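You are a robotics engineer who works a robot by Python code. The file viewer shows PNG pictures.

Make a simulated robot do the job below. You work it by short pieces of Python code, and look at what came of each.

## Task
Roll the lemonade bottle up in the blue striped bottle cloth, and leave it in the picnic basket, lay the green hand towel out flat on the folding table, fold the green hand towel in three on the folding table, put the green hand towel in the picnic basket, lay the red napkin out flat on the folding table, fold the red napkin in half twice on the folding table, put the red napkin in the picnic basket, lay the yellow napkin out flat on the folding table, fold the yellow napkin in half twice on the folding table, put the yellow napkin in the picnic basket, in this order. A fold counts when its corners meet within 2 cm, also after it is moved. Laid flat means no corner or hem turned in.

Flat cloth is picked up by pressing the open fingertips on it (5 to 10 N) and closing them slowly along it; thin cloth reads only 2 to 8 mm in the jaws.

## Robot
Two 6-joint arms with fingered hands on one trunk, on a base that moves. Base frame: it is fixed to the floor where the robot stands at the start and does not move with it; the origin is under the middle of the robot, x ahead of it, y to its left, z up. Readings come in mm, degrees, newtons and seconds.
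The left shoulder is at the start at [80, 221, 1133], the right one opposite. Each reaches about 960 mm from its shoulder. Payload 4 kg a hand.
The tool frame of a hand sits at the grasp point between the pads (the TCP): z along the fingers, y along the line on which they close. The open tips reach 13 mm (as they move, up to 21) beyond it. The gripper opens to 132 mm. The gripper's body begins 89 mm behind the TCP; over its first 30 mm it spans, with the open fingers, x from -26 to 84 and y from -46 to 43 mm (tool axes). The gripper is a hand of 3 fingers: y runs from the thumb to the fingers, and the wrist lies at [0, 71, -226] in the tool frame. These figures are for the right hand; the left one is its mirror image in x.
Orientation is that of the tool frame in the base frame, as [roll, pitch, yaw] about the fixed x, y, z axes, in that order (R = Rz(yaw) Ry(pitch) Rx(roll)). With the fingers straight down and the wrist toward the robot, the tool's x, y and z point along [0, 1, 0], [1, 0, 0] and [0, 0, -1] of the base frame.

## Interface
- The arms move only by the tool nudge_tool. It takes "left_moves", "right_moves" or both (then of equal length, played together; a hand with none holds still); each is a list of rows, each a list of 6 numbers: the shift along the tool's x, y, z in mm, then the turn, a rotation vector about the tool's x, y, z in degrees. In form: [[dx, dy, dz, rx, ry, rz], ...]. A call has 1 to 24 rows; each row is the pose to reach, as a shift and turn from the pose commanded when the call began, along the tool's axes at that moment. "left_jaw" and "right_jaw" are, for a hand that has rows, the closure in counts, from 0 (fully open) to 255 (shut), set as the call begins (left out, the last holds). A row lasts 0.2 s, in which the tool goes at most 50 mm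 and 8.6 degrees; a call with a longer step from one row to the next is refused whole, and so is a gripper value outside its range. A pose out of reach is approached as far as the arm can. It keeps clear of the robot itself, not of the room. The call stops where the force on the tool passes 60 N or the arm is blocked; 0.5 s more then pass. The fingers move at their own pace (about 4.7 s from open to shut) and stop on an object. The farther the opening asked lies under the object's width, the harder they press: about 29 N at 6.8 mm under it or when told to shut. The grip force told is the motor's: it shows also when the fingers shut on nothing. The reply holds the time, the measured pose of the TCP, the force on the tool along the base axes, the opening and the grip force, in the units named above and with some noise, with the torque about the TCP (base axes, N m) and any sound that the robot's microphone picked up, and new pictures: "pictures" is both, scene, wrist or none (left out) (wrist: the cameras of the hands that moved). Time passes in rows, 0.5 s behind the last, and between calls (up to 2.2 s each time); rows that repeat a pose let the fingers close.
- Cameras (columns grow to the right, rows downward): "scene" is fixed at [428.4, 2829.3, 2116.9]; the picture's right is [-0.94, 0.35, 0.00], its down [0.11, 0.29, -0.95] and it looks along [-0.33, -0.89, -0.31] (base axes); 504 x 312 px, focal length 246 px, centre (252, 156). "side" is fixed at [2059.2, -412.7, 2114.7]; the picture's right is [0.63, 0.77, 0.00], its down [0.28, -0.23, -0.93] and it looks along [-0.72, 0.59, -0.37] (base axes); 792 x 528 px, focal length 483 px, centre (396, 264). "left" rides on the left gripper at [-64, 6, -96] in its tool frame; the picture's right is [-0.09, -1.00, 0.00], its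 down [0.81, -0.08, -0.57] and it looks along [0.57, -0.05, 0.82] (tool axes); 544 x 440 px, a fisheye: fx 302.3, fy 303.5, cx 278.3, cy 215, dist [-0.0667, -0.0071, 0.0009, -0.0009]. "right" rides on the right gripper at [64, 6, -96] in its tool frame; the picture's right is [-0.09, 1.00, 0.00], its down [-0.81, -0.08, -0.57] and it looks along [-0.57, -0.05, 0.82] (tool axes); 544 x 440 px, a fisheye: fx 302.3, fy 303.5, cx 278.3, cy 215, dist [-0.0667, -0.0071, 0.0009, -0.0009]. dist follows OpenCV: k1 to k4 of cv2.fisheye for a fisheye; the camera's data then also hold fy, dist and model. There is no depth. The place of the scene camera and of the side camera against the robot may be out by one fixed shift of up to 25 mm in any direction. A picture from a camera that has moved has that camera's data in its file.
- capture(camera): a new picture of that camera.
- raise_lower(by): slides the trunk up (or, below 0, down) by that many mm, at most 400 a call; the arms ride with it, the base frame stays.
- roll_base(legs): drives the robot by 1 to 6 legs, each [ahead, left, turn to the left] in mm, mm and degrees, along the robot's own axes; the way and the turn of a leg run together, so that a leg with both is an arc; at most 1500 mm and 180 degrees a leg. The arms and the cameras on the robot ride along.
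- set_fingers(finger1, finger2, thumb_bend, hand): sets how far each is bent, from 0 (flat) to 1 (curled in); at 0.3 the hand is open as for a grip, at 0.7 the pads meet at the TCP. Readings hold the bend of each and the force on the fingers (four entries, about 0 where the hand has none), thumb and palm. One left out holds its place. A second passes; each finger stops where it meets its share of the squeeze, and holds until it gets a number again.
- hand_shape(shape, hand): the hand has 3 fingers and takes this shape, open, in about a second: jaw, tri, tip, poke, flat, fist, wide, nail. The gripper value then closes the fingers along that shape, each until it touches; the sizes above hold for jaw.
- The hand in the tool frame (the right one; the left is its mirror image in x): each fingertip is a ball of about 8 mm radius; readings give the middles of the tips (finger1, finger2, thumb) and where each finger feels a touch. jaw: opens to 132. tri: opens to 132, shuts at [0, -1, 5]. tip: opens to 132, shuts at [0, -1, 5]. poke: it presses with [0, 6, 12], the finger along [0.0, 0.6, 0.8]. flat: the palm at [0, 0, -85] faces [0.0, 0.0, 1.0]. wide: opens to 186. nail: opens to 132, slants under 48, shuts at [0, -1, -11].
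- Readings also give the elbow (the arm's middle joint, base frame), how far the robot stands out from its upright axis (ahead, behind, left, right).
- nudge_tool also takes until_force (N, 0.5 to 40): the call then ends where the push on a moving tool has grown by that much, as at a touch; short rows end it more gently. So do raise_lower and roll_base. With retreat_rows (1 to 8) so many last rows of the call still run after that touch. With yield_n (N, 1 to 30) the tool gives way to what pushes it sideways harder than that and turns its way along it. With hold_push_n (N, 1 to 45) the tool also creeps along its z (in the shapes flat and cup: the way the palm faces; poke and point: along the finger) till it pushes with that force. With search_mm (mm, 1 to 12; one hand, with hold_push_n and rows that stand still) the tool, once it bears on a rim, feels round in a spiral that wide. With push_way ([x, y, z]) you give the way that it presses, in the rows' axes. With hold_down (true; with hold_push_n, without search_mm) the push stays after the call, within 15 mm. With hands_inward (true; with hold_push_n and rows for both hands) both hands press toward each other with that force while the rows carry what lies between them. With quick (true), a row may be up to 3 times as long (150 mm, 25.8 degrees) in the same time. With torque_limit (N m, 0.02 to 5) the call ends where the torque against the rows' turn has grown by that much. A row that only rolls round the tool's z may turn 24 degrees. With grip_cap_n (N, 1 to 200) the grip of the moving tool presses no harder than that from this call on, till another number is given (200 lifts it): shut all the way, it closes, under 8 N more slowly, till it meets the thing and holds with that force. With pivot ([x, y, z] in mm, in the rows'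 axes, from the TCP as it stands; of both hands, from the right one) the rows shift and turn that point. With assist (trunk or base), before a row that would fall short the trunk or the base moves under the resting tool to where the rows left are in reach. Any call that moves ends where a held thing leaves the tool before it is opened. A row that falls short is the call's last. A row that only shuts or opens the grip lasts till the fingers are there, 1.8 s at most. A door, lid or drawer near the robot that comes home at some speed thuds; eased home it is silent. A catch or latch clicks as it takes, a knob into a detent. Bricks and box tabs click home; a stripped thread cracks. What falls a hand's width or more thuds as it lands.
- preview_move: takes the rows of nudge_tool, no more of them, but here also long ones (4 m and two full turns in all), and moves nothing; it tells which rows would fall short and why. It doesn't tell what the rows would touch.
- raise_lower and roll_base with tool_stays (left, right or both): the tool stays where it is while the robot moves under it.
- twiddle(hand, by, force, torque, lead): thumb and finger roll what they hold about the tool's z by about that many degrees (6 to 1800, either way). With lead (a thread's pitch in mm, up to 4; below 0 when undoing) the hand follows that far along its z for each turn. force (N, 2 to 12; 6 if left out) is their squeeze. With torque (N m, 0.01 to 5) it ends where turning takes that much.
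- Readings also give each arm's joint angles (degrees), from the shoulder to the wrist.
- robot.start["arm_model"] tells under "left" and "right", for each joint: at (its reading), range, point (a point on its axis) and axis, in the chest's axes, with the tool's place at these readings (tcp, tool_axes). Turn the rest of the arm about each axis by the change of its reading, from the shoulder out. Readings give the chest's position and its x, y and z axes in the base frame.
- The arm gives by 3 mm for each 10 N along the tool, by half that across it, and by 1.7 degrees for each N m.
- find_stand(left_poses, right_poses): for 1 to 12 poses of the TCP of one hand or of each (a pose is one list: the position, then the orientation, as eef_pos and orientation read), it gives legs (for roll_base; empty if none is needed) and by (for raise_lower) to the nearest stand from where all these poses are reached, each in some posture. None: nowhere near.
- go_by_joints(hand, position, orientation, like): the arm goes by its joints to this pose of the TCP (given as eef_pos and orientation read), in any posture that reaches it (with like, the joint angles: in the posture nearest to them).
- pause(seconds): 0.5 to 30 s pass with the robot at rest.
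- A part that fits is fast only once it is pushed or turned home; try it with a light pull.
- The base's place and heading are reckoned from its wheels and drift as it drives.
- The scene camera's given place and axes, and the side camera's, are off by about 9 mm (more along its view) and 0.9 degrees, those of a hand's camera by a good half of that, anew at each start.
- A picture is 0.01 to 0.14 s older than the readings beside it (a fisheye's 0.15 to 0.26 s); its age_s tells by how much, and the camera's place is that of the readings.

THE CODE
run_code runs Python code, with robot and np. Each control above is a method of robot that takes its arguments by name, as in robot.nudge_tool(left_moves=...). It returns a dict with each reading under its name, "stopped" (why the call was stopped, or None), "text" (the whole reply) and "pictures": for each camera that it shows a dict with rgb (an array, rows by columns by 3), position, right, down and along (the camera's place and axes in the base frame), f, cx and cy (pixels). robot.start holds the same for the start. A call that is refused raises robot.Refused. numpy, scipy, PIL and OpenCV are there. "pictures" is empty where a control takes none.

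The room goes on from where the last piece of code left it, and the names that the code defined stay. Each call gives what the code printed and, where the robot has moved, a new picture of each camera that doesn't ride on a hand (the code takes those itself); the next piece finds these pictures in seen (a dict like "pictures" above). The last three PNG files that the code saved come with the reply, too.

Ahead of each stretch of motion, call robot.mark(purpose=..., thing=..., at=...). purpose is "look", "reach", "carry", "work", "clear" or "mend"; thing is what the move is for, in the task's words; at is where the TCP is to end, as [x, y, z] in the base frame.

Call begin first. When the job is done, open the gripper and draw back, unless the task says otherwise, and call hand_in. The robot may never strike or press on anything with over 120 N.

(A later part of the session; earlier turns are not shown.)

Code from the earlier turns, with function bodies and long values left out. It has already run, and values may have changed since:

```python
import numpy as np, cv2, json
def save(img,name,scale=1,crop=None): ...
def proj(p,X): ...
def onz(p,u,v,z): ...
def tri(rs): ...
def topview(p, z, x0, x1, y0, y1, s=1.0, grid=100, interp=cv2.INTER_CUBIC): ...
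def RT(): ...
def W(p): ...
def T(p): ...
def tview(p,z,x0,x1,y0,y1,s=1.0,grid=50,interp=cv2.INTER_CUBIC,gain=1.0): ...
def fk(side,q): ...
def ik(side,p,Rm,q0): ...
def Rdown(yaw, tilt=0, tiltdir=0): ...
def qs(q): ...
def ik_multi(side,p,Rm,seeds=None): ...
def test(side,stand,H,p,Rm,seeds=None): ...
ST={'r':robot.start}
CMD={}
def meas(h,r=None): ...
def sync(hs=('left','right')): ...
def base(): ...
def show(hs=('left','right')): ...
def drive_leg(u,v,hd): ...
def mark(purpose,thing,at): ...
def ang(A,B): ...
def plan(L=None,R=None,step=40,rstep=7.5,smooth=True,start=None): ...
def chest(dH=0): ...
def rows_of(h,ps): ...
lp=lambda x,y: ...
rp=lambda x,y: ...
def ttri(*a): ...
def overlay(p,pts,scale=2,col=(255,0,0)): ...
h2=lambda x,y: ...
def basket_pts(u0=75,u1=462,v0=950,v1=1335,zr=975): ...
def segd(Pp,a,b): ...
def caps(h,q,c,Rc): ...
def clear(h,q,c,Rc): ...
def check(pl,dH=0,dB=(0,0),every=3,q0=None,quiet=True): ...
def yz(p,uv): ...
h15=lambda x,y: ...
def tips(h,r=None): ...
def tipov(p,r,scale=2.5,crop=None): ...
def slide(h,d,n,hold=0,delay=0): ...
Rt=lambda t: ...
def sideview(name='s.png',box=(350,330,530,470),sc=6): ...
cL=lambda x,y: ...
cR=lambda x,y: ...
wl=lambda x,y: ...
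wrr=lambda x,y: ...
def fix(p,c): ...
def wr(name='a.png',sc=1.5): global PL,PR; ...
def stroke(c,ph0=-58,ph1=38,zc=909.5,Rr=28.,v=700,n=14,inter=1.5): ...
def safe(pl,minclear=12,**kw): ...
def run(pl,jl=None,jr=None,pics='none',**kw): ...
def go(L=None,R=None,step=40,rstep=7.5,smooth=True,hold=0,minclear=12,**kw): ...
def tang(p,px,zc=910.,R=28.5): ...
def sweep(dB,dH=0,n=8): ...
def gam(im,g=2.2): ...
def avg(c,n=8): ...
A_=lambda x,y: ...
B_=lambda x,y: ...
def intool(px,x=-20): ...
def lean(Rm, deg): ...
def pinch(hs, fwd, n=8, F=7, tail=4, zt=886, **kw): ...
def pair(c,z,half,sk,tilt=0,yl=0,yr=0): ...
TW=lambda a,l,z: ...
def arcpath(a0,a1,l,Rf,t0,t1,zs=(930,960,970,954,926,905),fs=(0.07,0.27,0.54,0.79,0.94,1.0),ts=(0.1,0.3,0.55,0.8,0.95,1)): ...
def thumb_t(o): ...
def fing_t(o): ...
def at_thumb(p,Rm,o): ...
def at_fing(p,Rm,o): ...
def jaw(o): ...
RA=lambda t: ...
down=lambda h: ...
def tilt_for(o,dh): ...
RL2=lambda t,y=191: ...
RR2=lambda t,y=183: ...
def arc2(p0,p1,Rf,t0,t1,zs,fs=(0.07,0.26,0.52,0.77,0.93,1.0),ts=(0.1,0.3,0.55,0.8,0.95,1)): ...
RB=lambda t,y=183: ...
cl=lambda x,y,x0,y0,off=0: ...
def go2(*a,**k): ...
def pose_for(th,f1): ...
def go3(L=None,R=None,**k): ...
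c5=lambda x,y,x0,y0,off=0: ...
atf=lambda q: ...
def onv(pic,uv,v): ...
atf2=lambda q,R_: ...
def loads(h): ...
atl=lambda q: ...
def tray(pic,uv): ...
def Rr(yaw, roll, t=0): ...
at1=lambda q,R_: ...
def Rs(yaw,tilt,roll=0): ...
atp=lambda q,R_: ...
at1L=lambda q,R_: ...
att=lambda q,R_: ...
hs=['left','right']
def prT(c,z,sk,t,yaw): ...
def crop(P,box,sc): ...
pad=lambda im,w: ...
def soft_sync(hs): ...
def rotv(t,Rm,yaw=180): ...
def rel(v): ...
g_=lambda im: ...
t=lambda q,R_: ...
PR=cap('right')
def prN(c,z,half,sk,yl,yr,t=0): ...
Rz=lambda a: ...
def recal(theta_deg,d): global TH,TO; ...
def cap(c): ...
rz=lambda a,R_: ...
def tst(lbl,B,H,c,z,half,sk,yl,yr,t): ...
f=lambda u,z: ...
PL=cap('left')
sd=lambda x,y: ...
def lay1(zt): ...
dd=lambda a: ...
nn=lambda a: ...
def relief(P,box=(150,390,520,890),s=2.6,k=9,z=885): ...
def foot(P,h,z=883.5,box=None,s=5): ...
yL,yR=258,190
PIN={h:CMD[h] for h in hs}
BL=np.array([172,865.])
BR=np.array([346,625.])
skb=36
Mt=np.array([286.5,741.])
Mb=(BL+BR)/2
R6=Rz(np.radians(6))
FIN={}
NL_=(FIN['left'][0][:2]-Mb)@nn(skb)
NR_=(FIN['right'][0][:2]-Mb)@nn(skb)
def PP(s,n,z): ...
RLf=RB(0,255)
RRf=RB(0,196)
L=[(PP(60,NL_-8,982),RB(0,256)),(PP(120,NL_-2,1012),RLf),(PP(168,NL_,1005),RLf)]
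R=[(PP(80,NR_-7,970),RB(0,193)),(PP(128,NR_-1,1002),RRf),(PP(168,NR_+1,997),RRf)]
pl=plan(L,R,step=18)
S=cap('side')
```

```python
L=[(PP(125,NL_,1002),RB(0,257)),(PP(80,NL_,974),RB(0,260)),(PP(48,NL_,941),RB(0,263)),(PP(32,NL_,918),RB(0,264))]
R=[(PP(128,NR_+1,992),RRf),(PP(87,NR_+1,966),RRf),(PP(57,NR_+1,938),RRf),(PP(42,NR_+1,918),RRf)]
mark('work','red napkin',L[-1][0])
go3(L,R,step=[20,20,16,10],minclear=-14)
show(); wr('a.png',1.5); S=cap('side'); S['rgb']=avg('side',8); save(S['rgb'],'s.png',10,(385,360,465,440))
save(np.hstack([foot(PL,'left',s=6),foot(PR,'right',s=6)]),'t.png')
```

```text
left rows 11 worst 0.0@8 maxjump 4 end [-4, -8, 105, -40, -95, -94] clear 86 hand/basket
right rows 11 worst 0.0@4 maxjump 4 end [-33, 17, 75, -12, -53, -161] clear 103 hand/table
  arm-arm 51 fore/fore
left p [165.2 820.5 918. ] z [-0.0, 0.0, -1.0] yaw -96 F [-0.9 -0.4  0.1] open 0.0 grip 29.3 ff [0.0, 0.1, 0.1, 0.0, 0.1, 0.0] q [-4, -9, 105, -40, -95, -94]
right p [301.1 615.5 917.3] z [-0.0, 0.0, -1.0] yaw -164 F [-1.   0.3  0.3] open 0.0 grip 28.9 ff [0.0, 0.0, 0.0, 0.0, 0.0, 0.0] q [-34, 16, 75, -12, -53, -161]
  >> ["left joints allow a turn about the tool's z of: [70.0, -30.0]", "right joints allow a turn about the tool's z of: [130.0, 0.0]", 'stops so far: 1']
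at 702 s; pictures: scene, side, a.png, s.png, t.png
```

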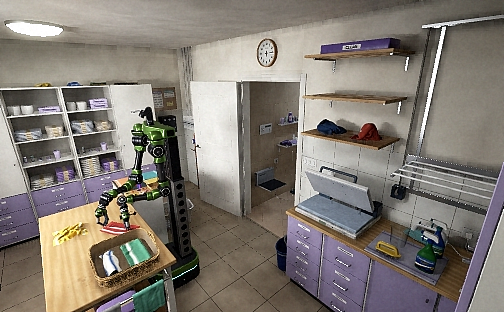

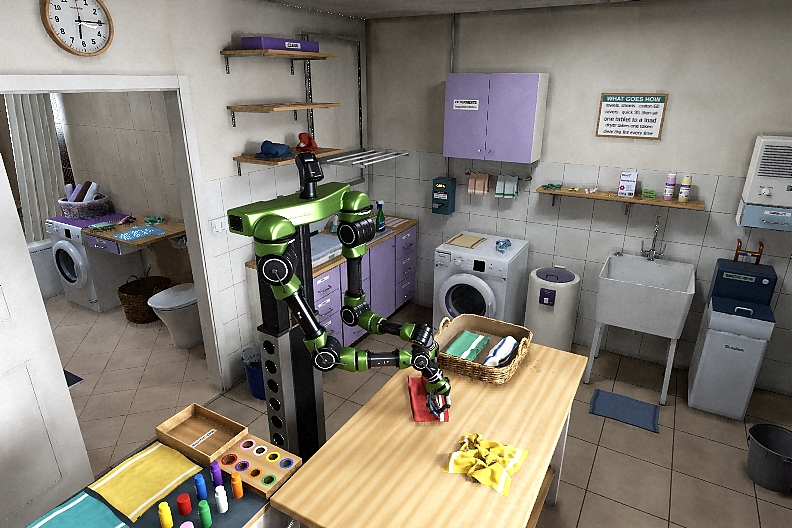

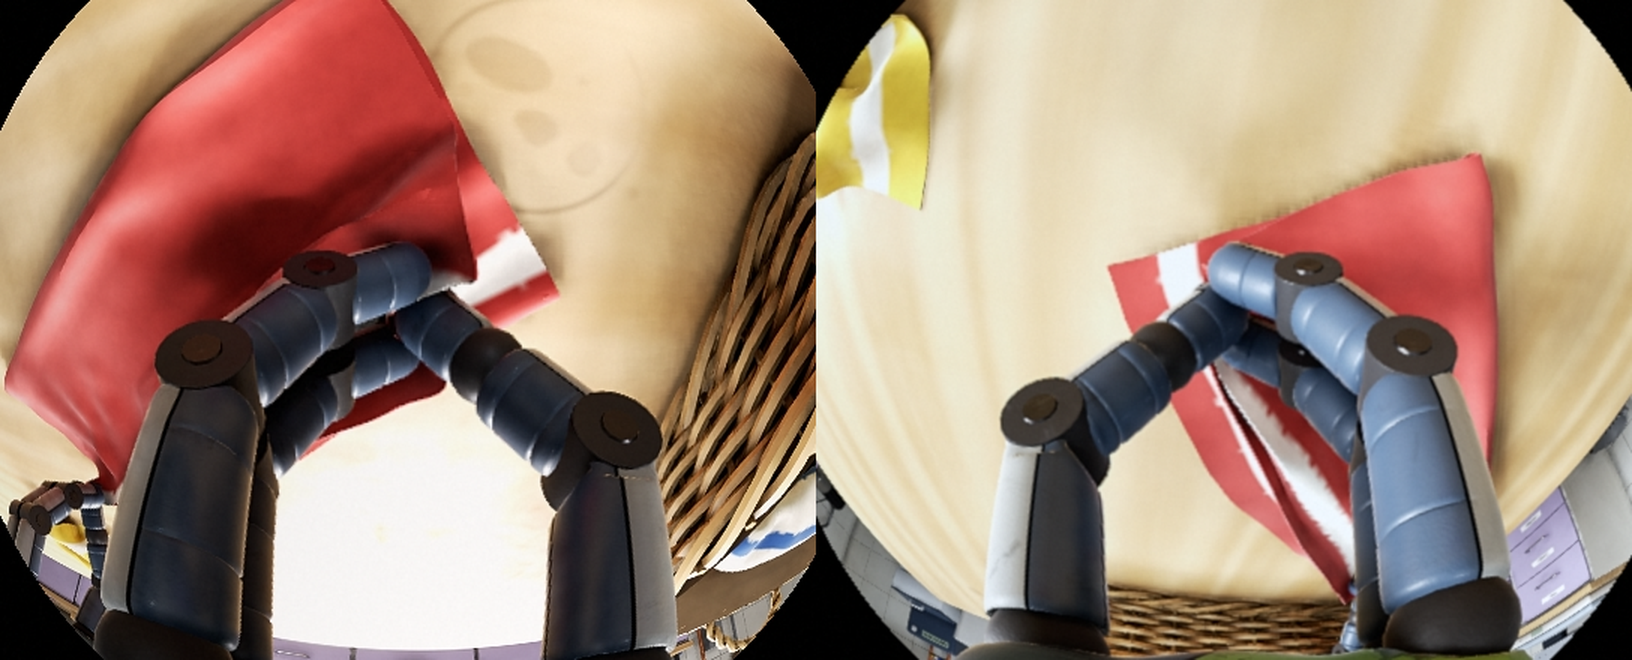

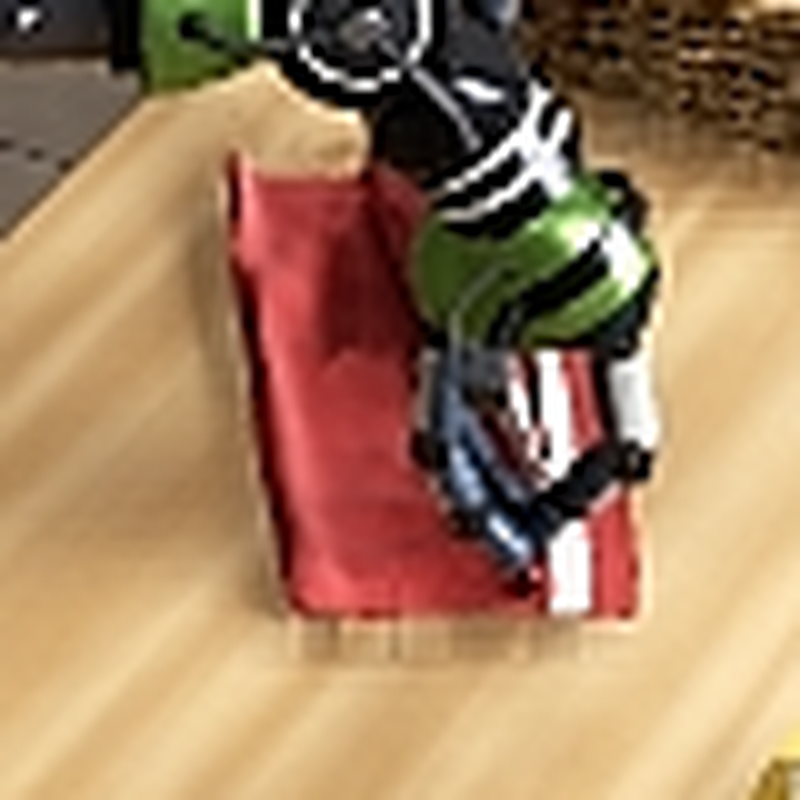

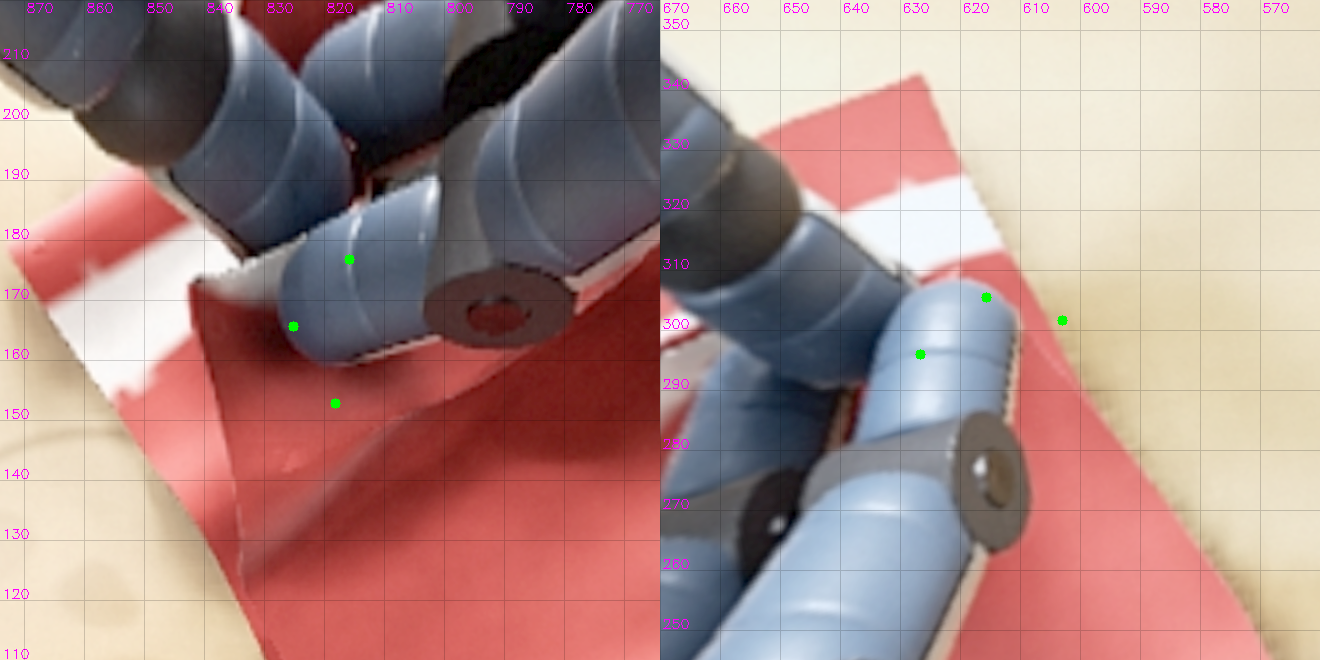

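```python
fl=np.array([172,826.5]); fr=np.array([300.,622.5]); RLf=RB(-1.5,264); RRf=RB(-1.5,193)
L=[(np.r_[fl+7*dd(84),909],RLf),(np.r_[fl+1.5*dd(84),900],RLf)]
R=[(np.r_[fr+7*dd(13),909],RRf),(np.r_[fr+1.5*dd(13),900],RRf)]
mark('work','red napkin',np.r_[fl,895])
go3(L,R,step=[6,4],minclear=-14)
run(plan([(np.r_[fl-2*dd(84),888],RLf)],[(np.r_[fr-2*dd(13),888],RRf)],step=2),until_force=3); soft_sync(hs)
run({h:[CMD[h]]*4 for h in hs},hold_push_n=5)
show(); print(tips('left').round(1),tips('right').round(1)); wr('a.png',1.5)
save(np.hstack([foot(PL,'left',s=6),foot(PR,'right',s=6)]),'t.png')
```

```text
left rows 6 worst 0.0@1 maxjump 1 end [-2, -8, 101, -39, -92, -94] clear 66 hand/basket
right rows 6 worst 0.0@5 maxjump 2 end [-34, 19, 69, -15, -52, -156] clear 85 hand/table
  arm-arm 52 fore/fore
left p [171.2 827.5 894.4] z [-0.01, -0.02, -1.0] yaw -96 F [-0.6 -0.6  4.7] open 0.0 grip 29.0 ff [0.0, 0.1, 0.0, 0.0, 0.0, 0.1] q [-2, -7, 100, -39, -91, -94]
right p [300.6 622.3 896.7] z [-0.02, -0.01, -1.0] yaw -167 F [ 0.3 -0.9  5.5] open 0.0 grip 29.7 ff [0.0, 0.0, 0.1, 0.0, 0.0, 0.0] q [-34, 19, 69, -15, -51, -155]
  >> ["left joints allow a turn about the tool's z of: [70.0, -40.0]", "right joints allow a turn about the tool's z of: [100.0, -10.0]", 'stops so far: 1']
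[[158.9 825.  889.4]
 [182.9 822.7 889.7]
 [171.6 832.2 891.4]] [[300.3 609.7 891.4]
 [295.8 633.6 892. ]
 [304.8 622.1 893.2]]
at 706 s; pictures: scene, side, a.png, t.png
```

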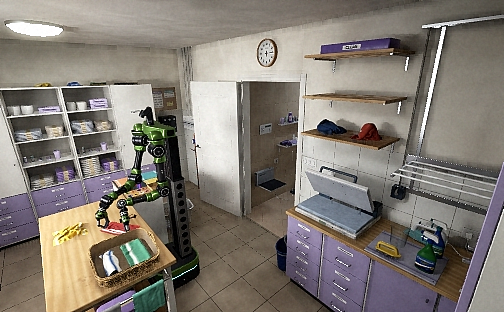

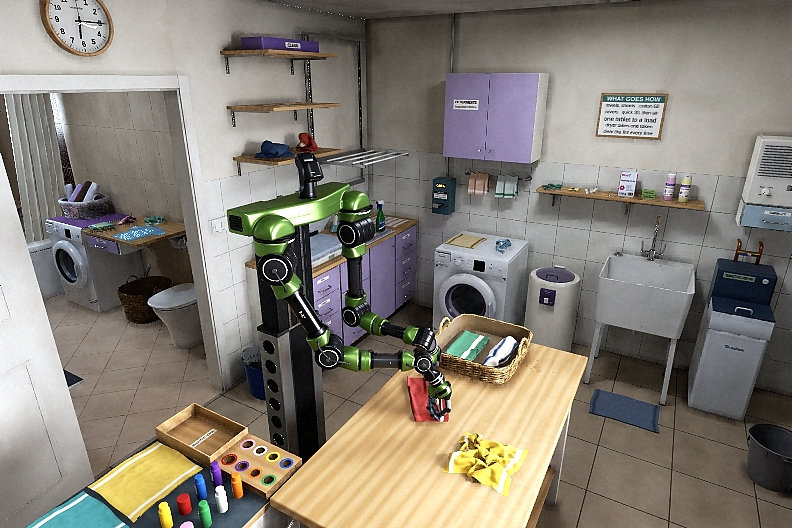

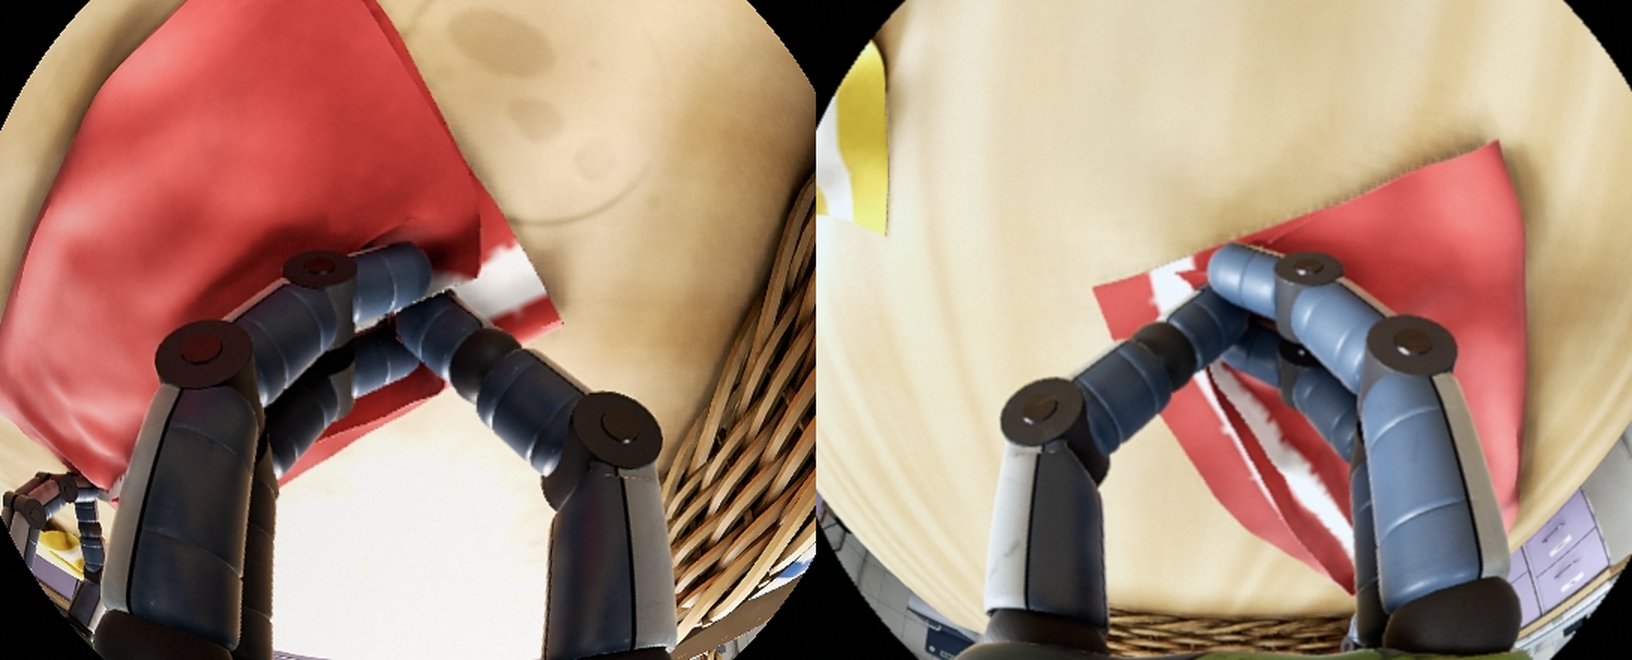

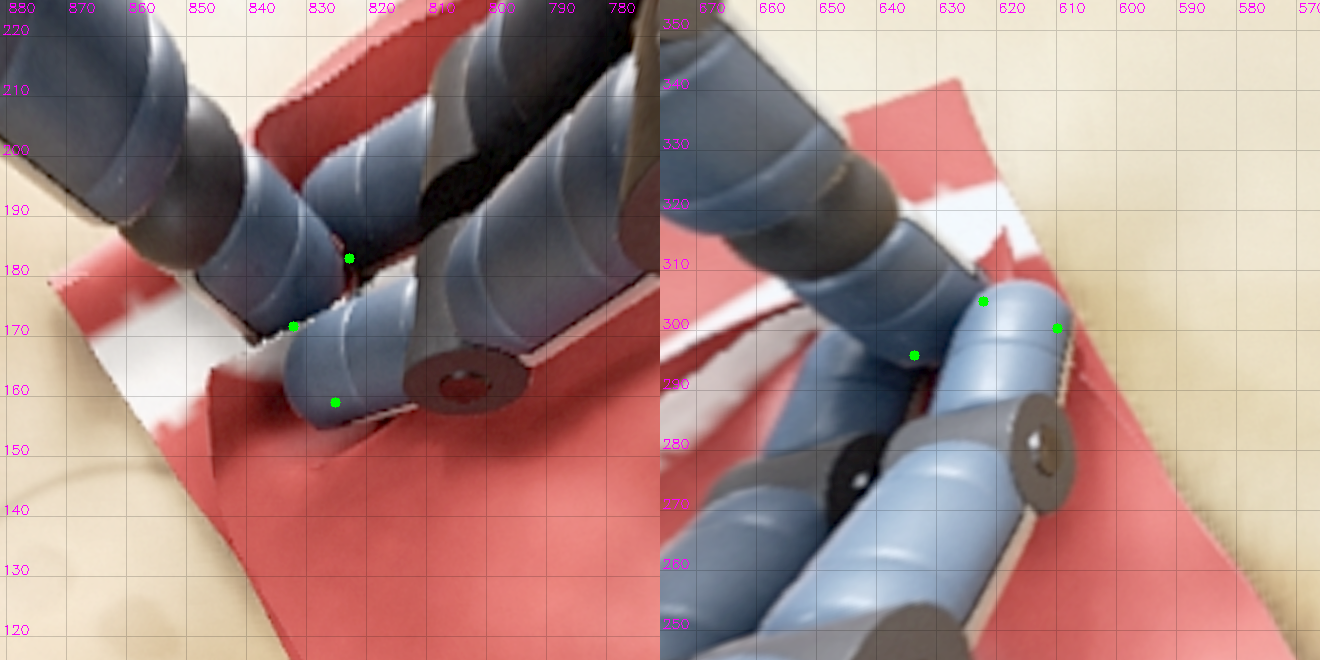

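```python
mark('work','red napkin',CMD['left'][0]+np.r_[13*dd(78),0])
try: run({'left':slide('left',np.r_[13.5*dd(76),0],5,3),'right':slide('right',np.r_[11.5*dd(14),0],5,3)},hold_push_n=5,jl=jaw(25),jr=jaw(25))
except RuntimeError as e: print(e)
show(); print(tips('left').round(1),tips('right').round(1)); wr('a.png',1.5)
save(np.hstack([foot(PL,'left',s=6),foot(PR,'right',s=6)]),'t.png')
```

```text
left p [174.6 841.  892.8] z [-0.01, -0.02, -1.0] yaw -96 F [-1.  -0.   7.4] open 11.5 grip 1.1 ff [0.0, 0.0, 0.0, 0.0, 0.1, 0.0] q [1, -7, 100, -39, -89, -95]
right p [311.1 624.8 894.7] z [-0.02, -0.01, -1.0] yaw -167 F [-1.  -0.1  5.3] open 13.9 grip 0.9 ff [0.0, 0.0, 0.0, 0.0, 0.1, 0.1] q [-34, 21, 66, -15, -50, -155]
  >> ["left joints allow a turn about the tool's z of: [60.0, -40.0]", "right joints allow a turn about the tool's z of: [90.0, -10.0]", 'stops so far: 1']
[[161.7 831.4 890.2]
 [186.5 829.4 890.6]
 [175.4 849.8 891. ]] [[300.9 609.9 891. ]
 [293.5 633.  891.4]
 [321.8 627.4 892. ]]
at 708 s; pictures: scene, side, a.png, t.png
```

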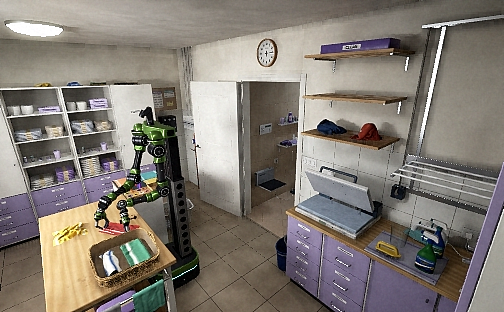

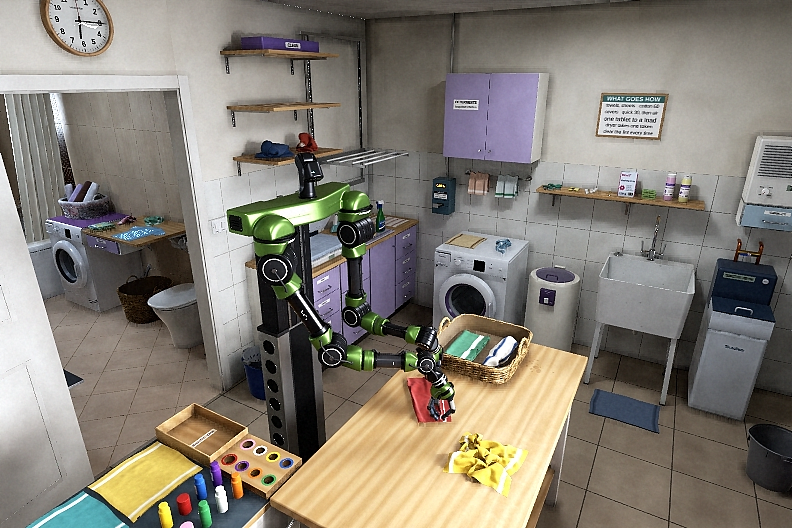

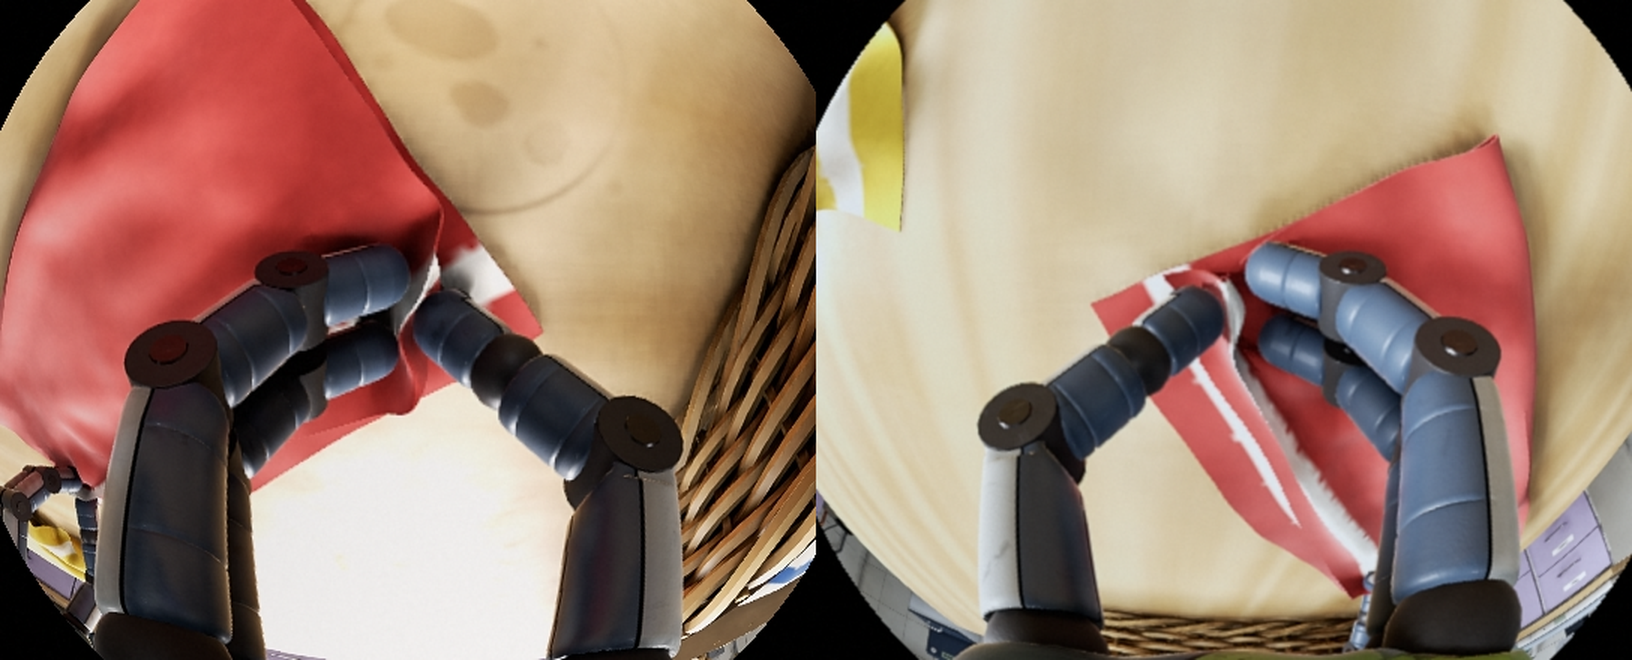

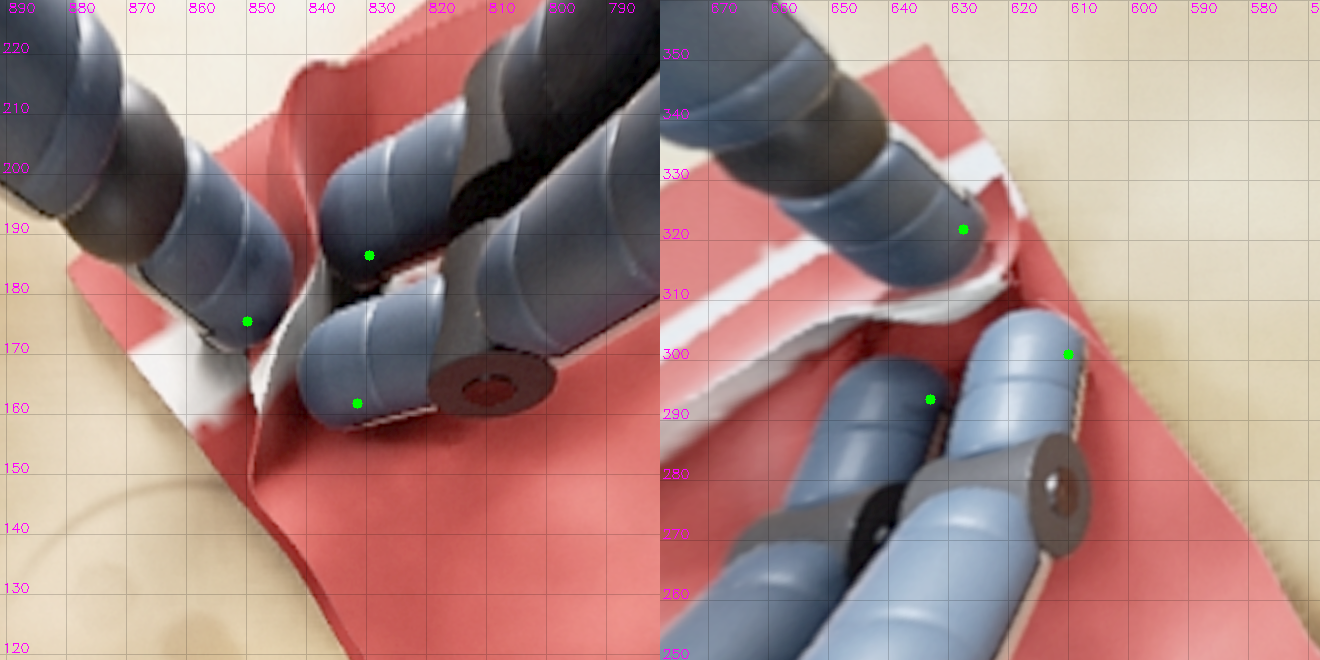

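```python
sync(); pL,RL_=CMD['left']; pR,RR_=CMD['right']
go3([(pL+[0,0,4],RL_),(pL+[0,0,22],RL_)],[(pR+[0,0,4],RR_),(pR+[0,0,22],RR_)],step=[3,6],minclear=-14,hold=1)
show(); print(tips('left').round(1),tips('right').round(1)); wr('a.png',1.5)
save(np.hstack([foot(PL,'left',s=6),foot(PR,'right',s=6)]),'t.png')
```

```text
left rows 6 worst 0.0@1 maxjump 1 end [1, -7, 103, -39, -92, -97] clear 55 hand/basket
right rows 6 worst 0.0@1 maxjump 1 end [-34, 20, 70, -14, -54, -157] clear 82 hand/table
  arm-arm 63 fore/fore
left p [174.6 840.8 912.4] z [-0.01, -0.02, -1.0] yaw -96 F [-0.4 -0.1  0.4] open 25.9 grip 0.1 ff [0.0, 0.1, 0.1, 0.0, 0.0, 0.1] q [1, -7, 103, -39, -92, -97]
right p [311.7 624.8 914.1] z [-0.03, -0.01, -1.0] yaw -167 F [-0.  -0.3 -0.3] open 23.8 grip 0.1 ff [0.0, 0.0, 0.1, 0.0, 0.0, 0.0] q [-34, 20, 70, -14, -54, -157]
  >> ["left joints allow a turn about the tool's z of: [60.0, -40.0]", "right joints allow a turn about the tool's z of: [100.0, -10.0]", 'stops so far: 1']
[[160.3 822.5 907.4]
 [184.  820.2 908.3]
 [177.3 861.9 907.2]] [[294.5 608.8 909.6]
 [289.  632.1 909.3]
 [331.7 629.7 909.1]]
at 710 s; pictures: scene, side, a.png, t.png
```

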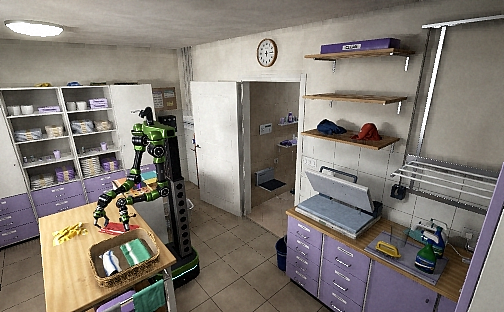

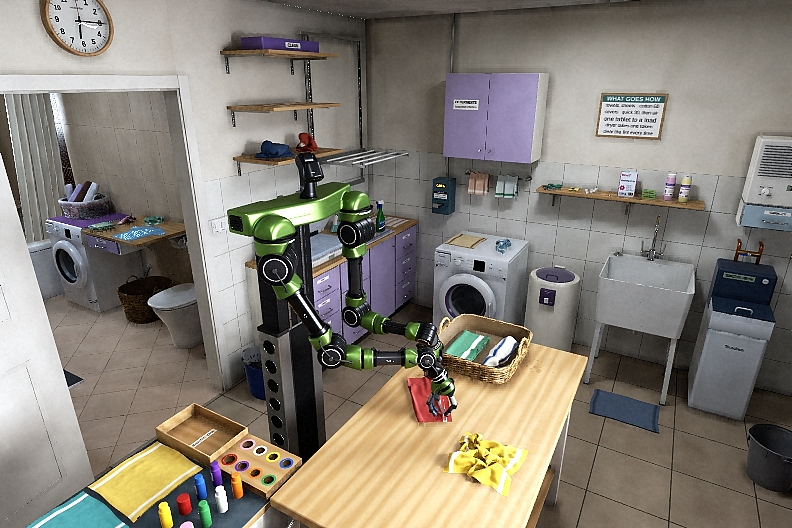

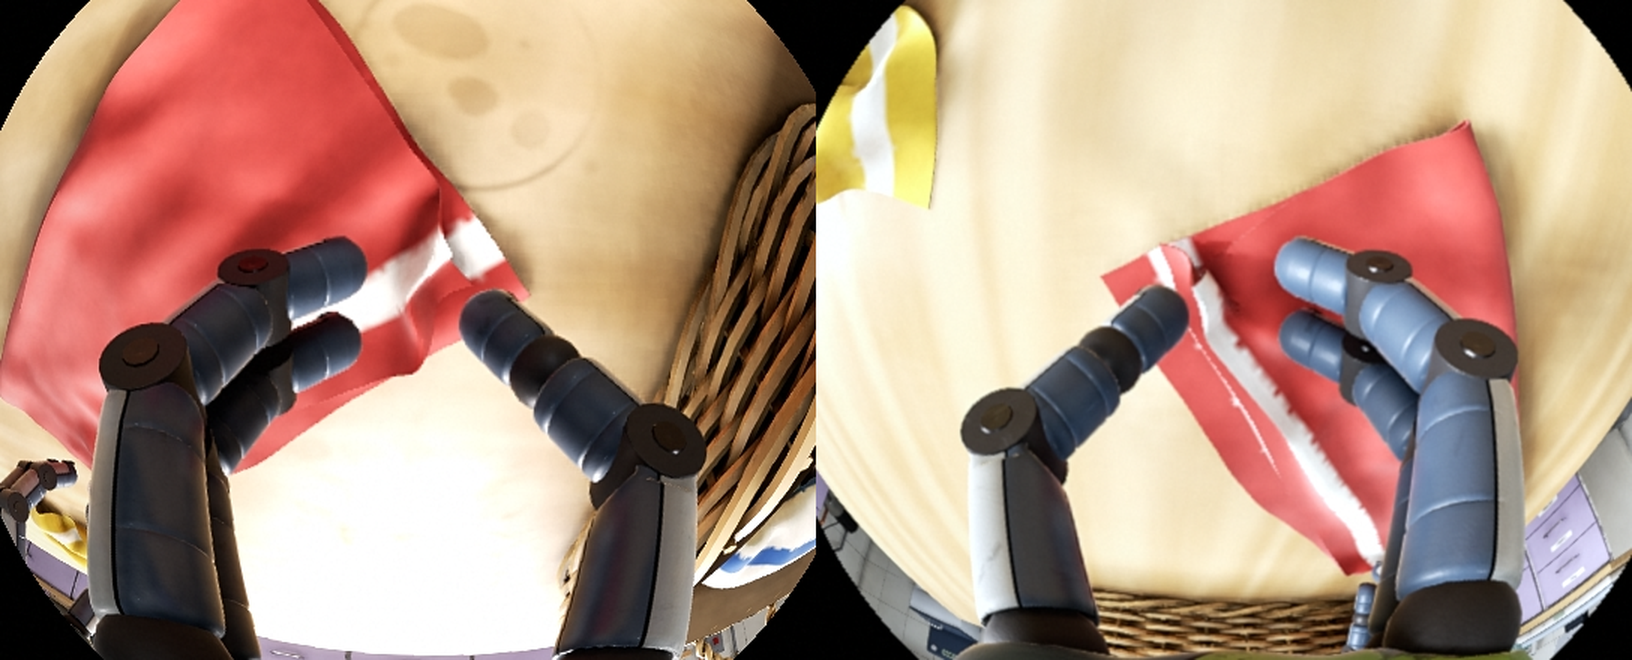

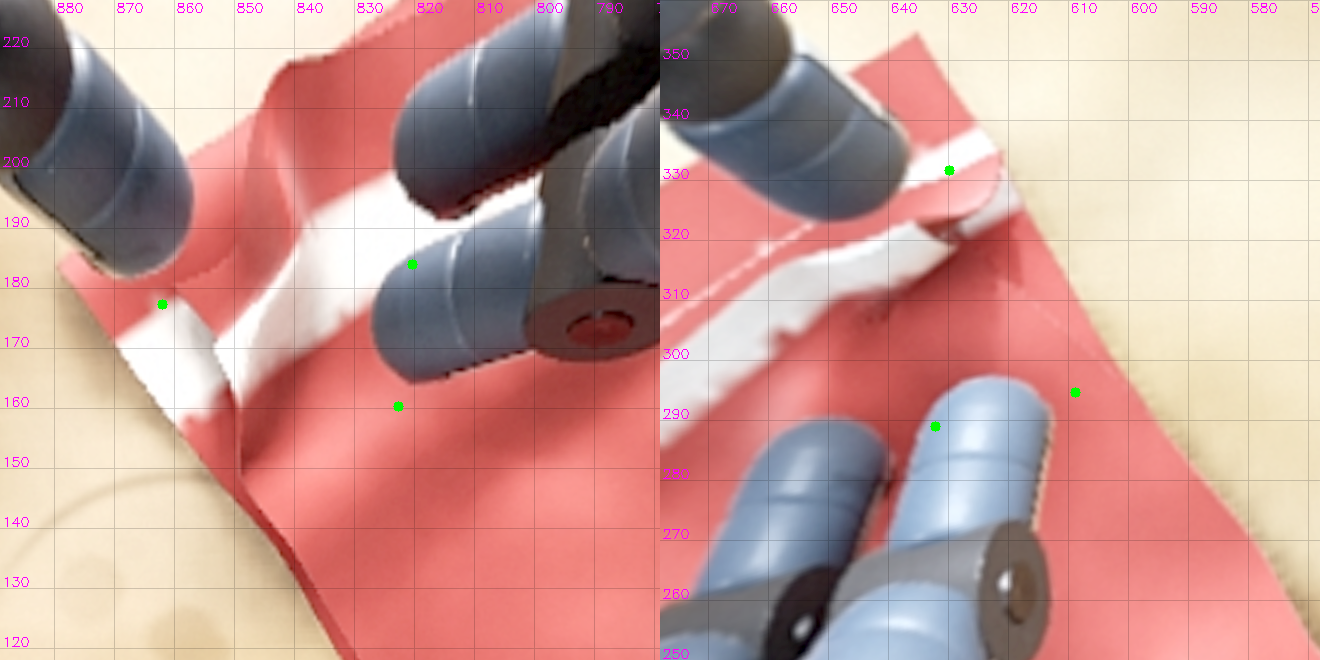

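```python
yL,yR=264,199
oL,oR=ST['r']['left_opening'],ST['r']['right_opening']
pL,RL_=at_thumb(np.r_[181,853.5,894.5],RB(-0.2,yL),oL); pR,RR_=at_thumb(np.r_[328.5,628.5,895.5],RB(-0.2,yR),oR)
mark('mend','red napkin',pL)
go([(pL+[0,0,7],RL_),(pL,RL_)],[(pR+[0,0,7],RR_),(pR,RR_)],step=[7,4],rstep=3,minclear=-14)
run(plan([((*pL[:2],890),RL_)],[((*pR[:2],891),RR_)],step=1.5),until_force=3); soft_sync(hs)
run({h:[CMD[h]]*4 for h in hs},hold_push_n=3)
show(); print(tips('left').round(1),tips('right').round(1)); wr('a.png',1.5)
save(np.hstack([foot(PL,'left',s=6),foot(PR,'right',s=6)]),'t.png')
```

```text
left rows 4 worst 0.0@1 maxjump 2 end [-2, -7, 100, -40, -91, -94] clear 66 hand/basket
right rows 4 worst 0.0@1 maxjump 4 end [-33, 19, 69, -10, -49, -164] clear 85 hand/table
  arm-arm 58 fore/fore
left p [178.9 831.9 895.2] z [0.0, -0.01, -1.0] yaw -96 F [-0.6 -0.9  2.3] open 25.8 grip 0.1 ff [0.1, 0.1, 0.0, 0.0, 0.0, 0.0] q [-1, -7, 100, -40, -90, -94]
right p [310.2 622.2 896.4] z [0.0, 0.0, -1.0] yaw -161 F [ 0.2 -0.6  3.7] open 23.6 grip 0.0 ff [0.0, 0.0, 0.0, 0.0, 0.0, 0.0] q [-33, 19, 68, -11, -48, -163]
  >> ["left joints allow a turn about the tool's z of: [70.0, -40.0]", "right joints allow a turn about the tool's z of: [100.0, 0.0]", 'stops so far: 1']
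[[164.6 813.7 889.7]
 [188.3 811.3 890.9]
 [180.9 853.5 890.9]] [[294.6 604.3 891. ]
 [287.1 627.3 891.1]
 [330.3 628.7 892.2]]
at 714 s; pictures: scene, side, a.png, t.png
```

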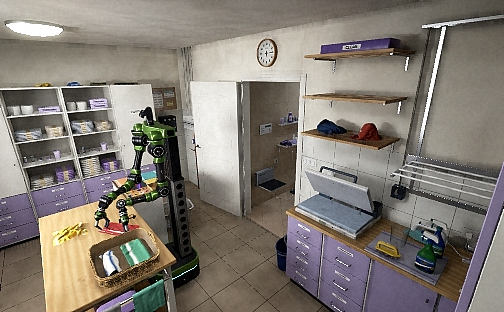

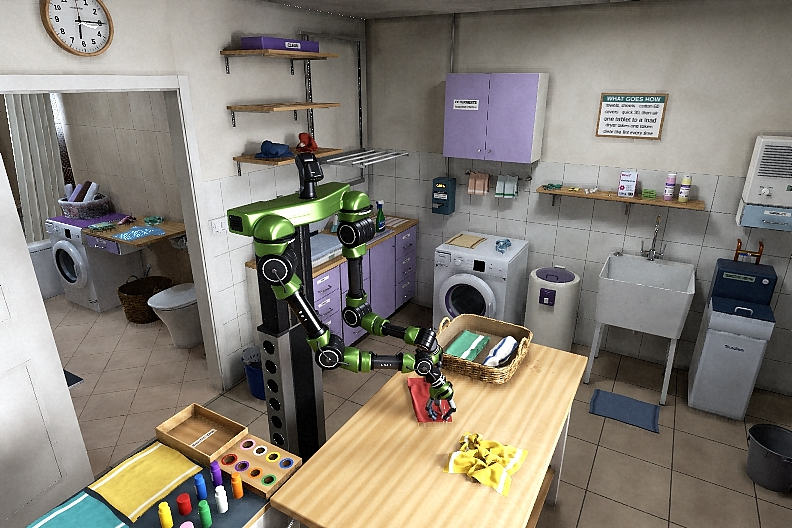

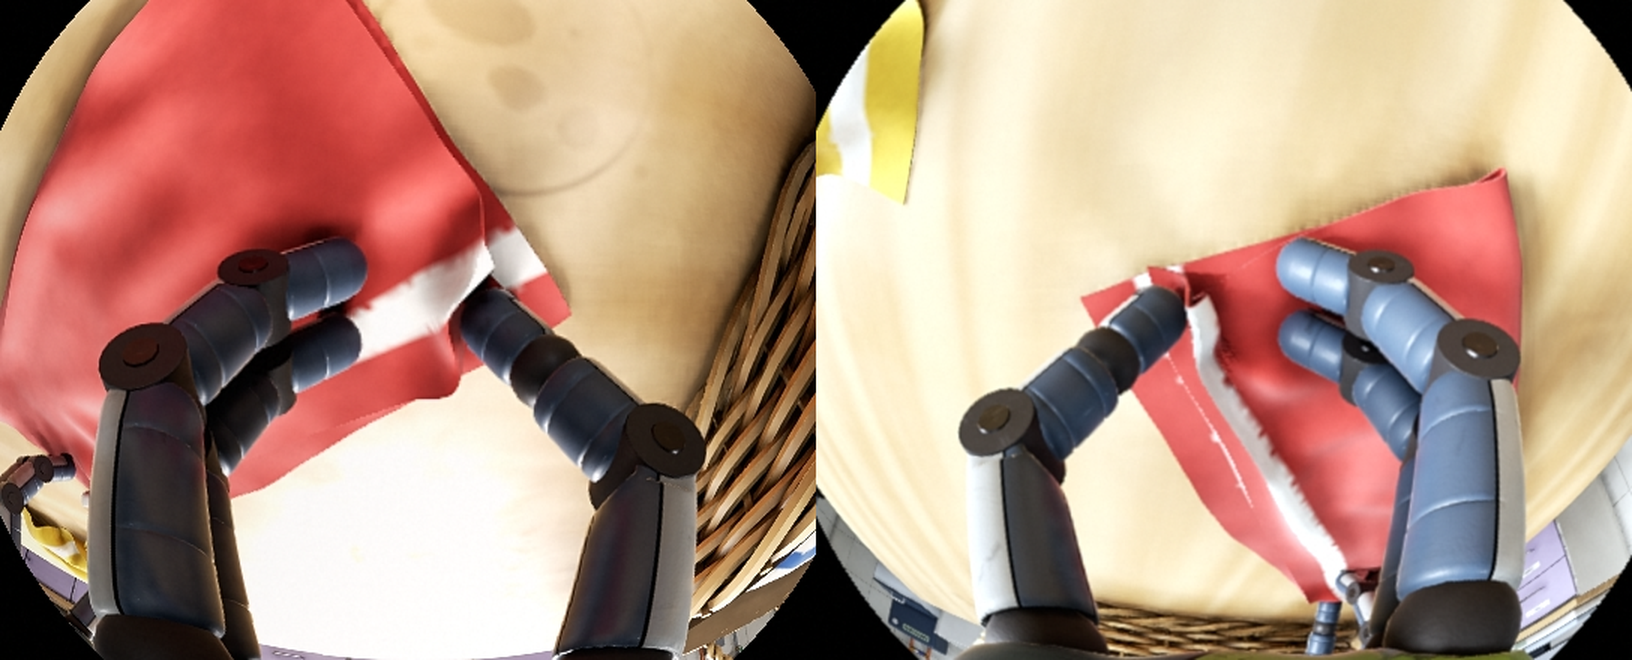

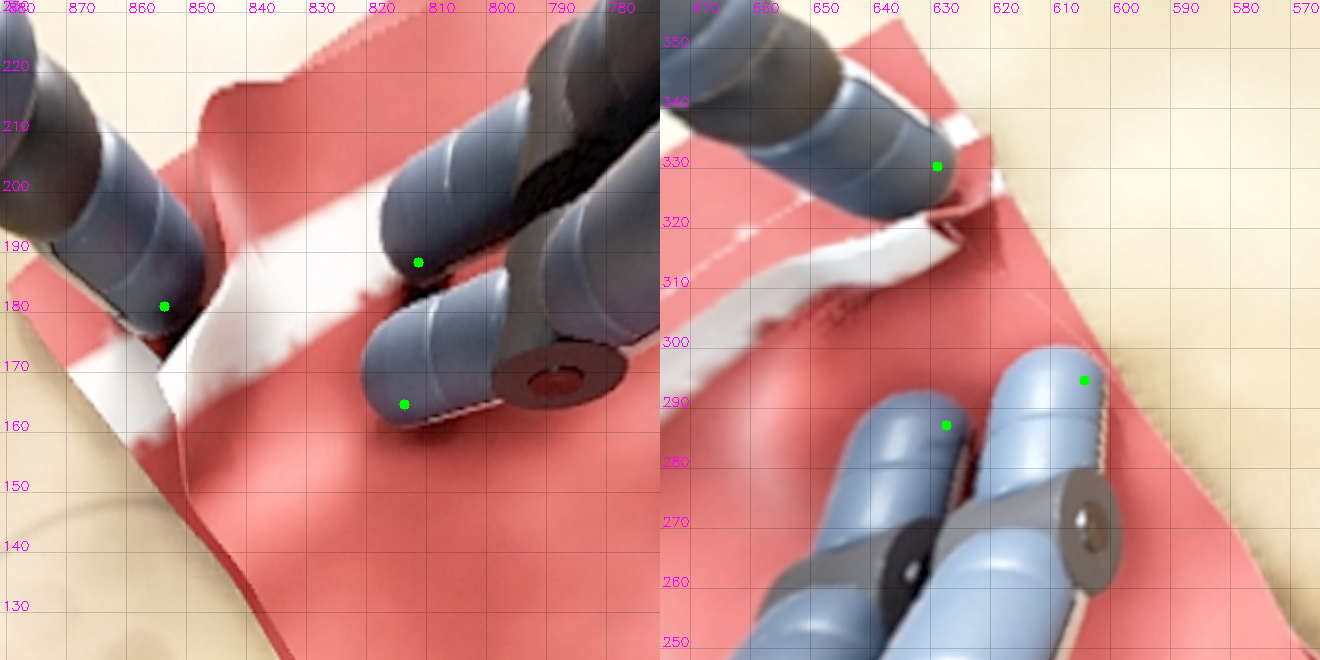

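```python
soft_sync(hs)
try: run({'left':slide('left',np.r_[12*dd(84),0],4,3),'right':slide('right',np.r_[12*dd(22),0],4,3)},jl=jaw(50),jr=jaw(48))
except RuntimeError as e: print(e)
show(); print(tips('left').round(1),tips('right').round(1)); wr('a.png',1.5)
save(np.hstack([foot(PL,'left',s=6),foot(PR,'right',s=6)]),'t.png')
```

```text
left p [180.3 843.5 894.9] z [0.0, -0.01, -1.0] yaw -96 F [-0.7 -1.   3. ] open 50.4 grip 0.0 ff [0.1, 0.0, 0.0, 0.1, 0.1, 0.1] q [0, -7, 99, -39, -89, -95]
right p [321.  626.8 895.5] z [-0.0, -0.0, -1.0] yaw -161 F [0.7 0.  2.6] open 49.4 grip 0.1 ff [0.1, 0.1, 0.0, 0.0, 0.0, 0.1] q [-33, 21, 65, -10, -47, -163]
  >> ["left joints allow a turn about the tool's z of: [70.0, -40.0]", "right joints allow a turn about the tool's z of: [90.0, 0.0]", 'stops so far: 1']
[[165.1 812.2 890.4]
 [189.4 809.2 890.1]
 [183.7 877.4 890.6]] [[295.3 605.4 891.1]
 [285.2 627.2 889.9]
 [352.9 638.3 891.9]]
at 716 s; pictures: scene, side, a.png, t.png
```

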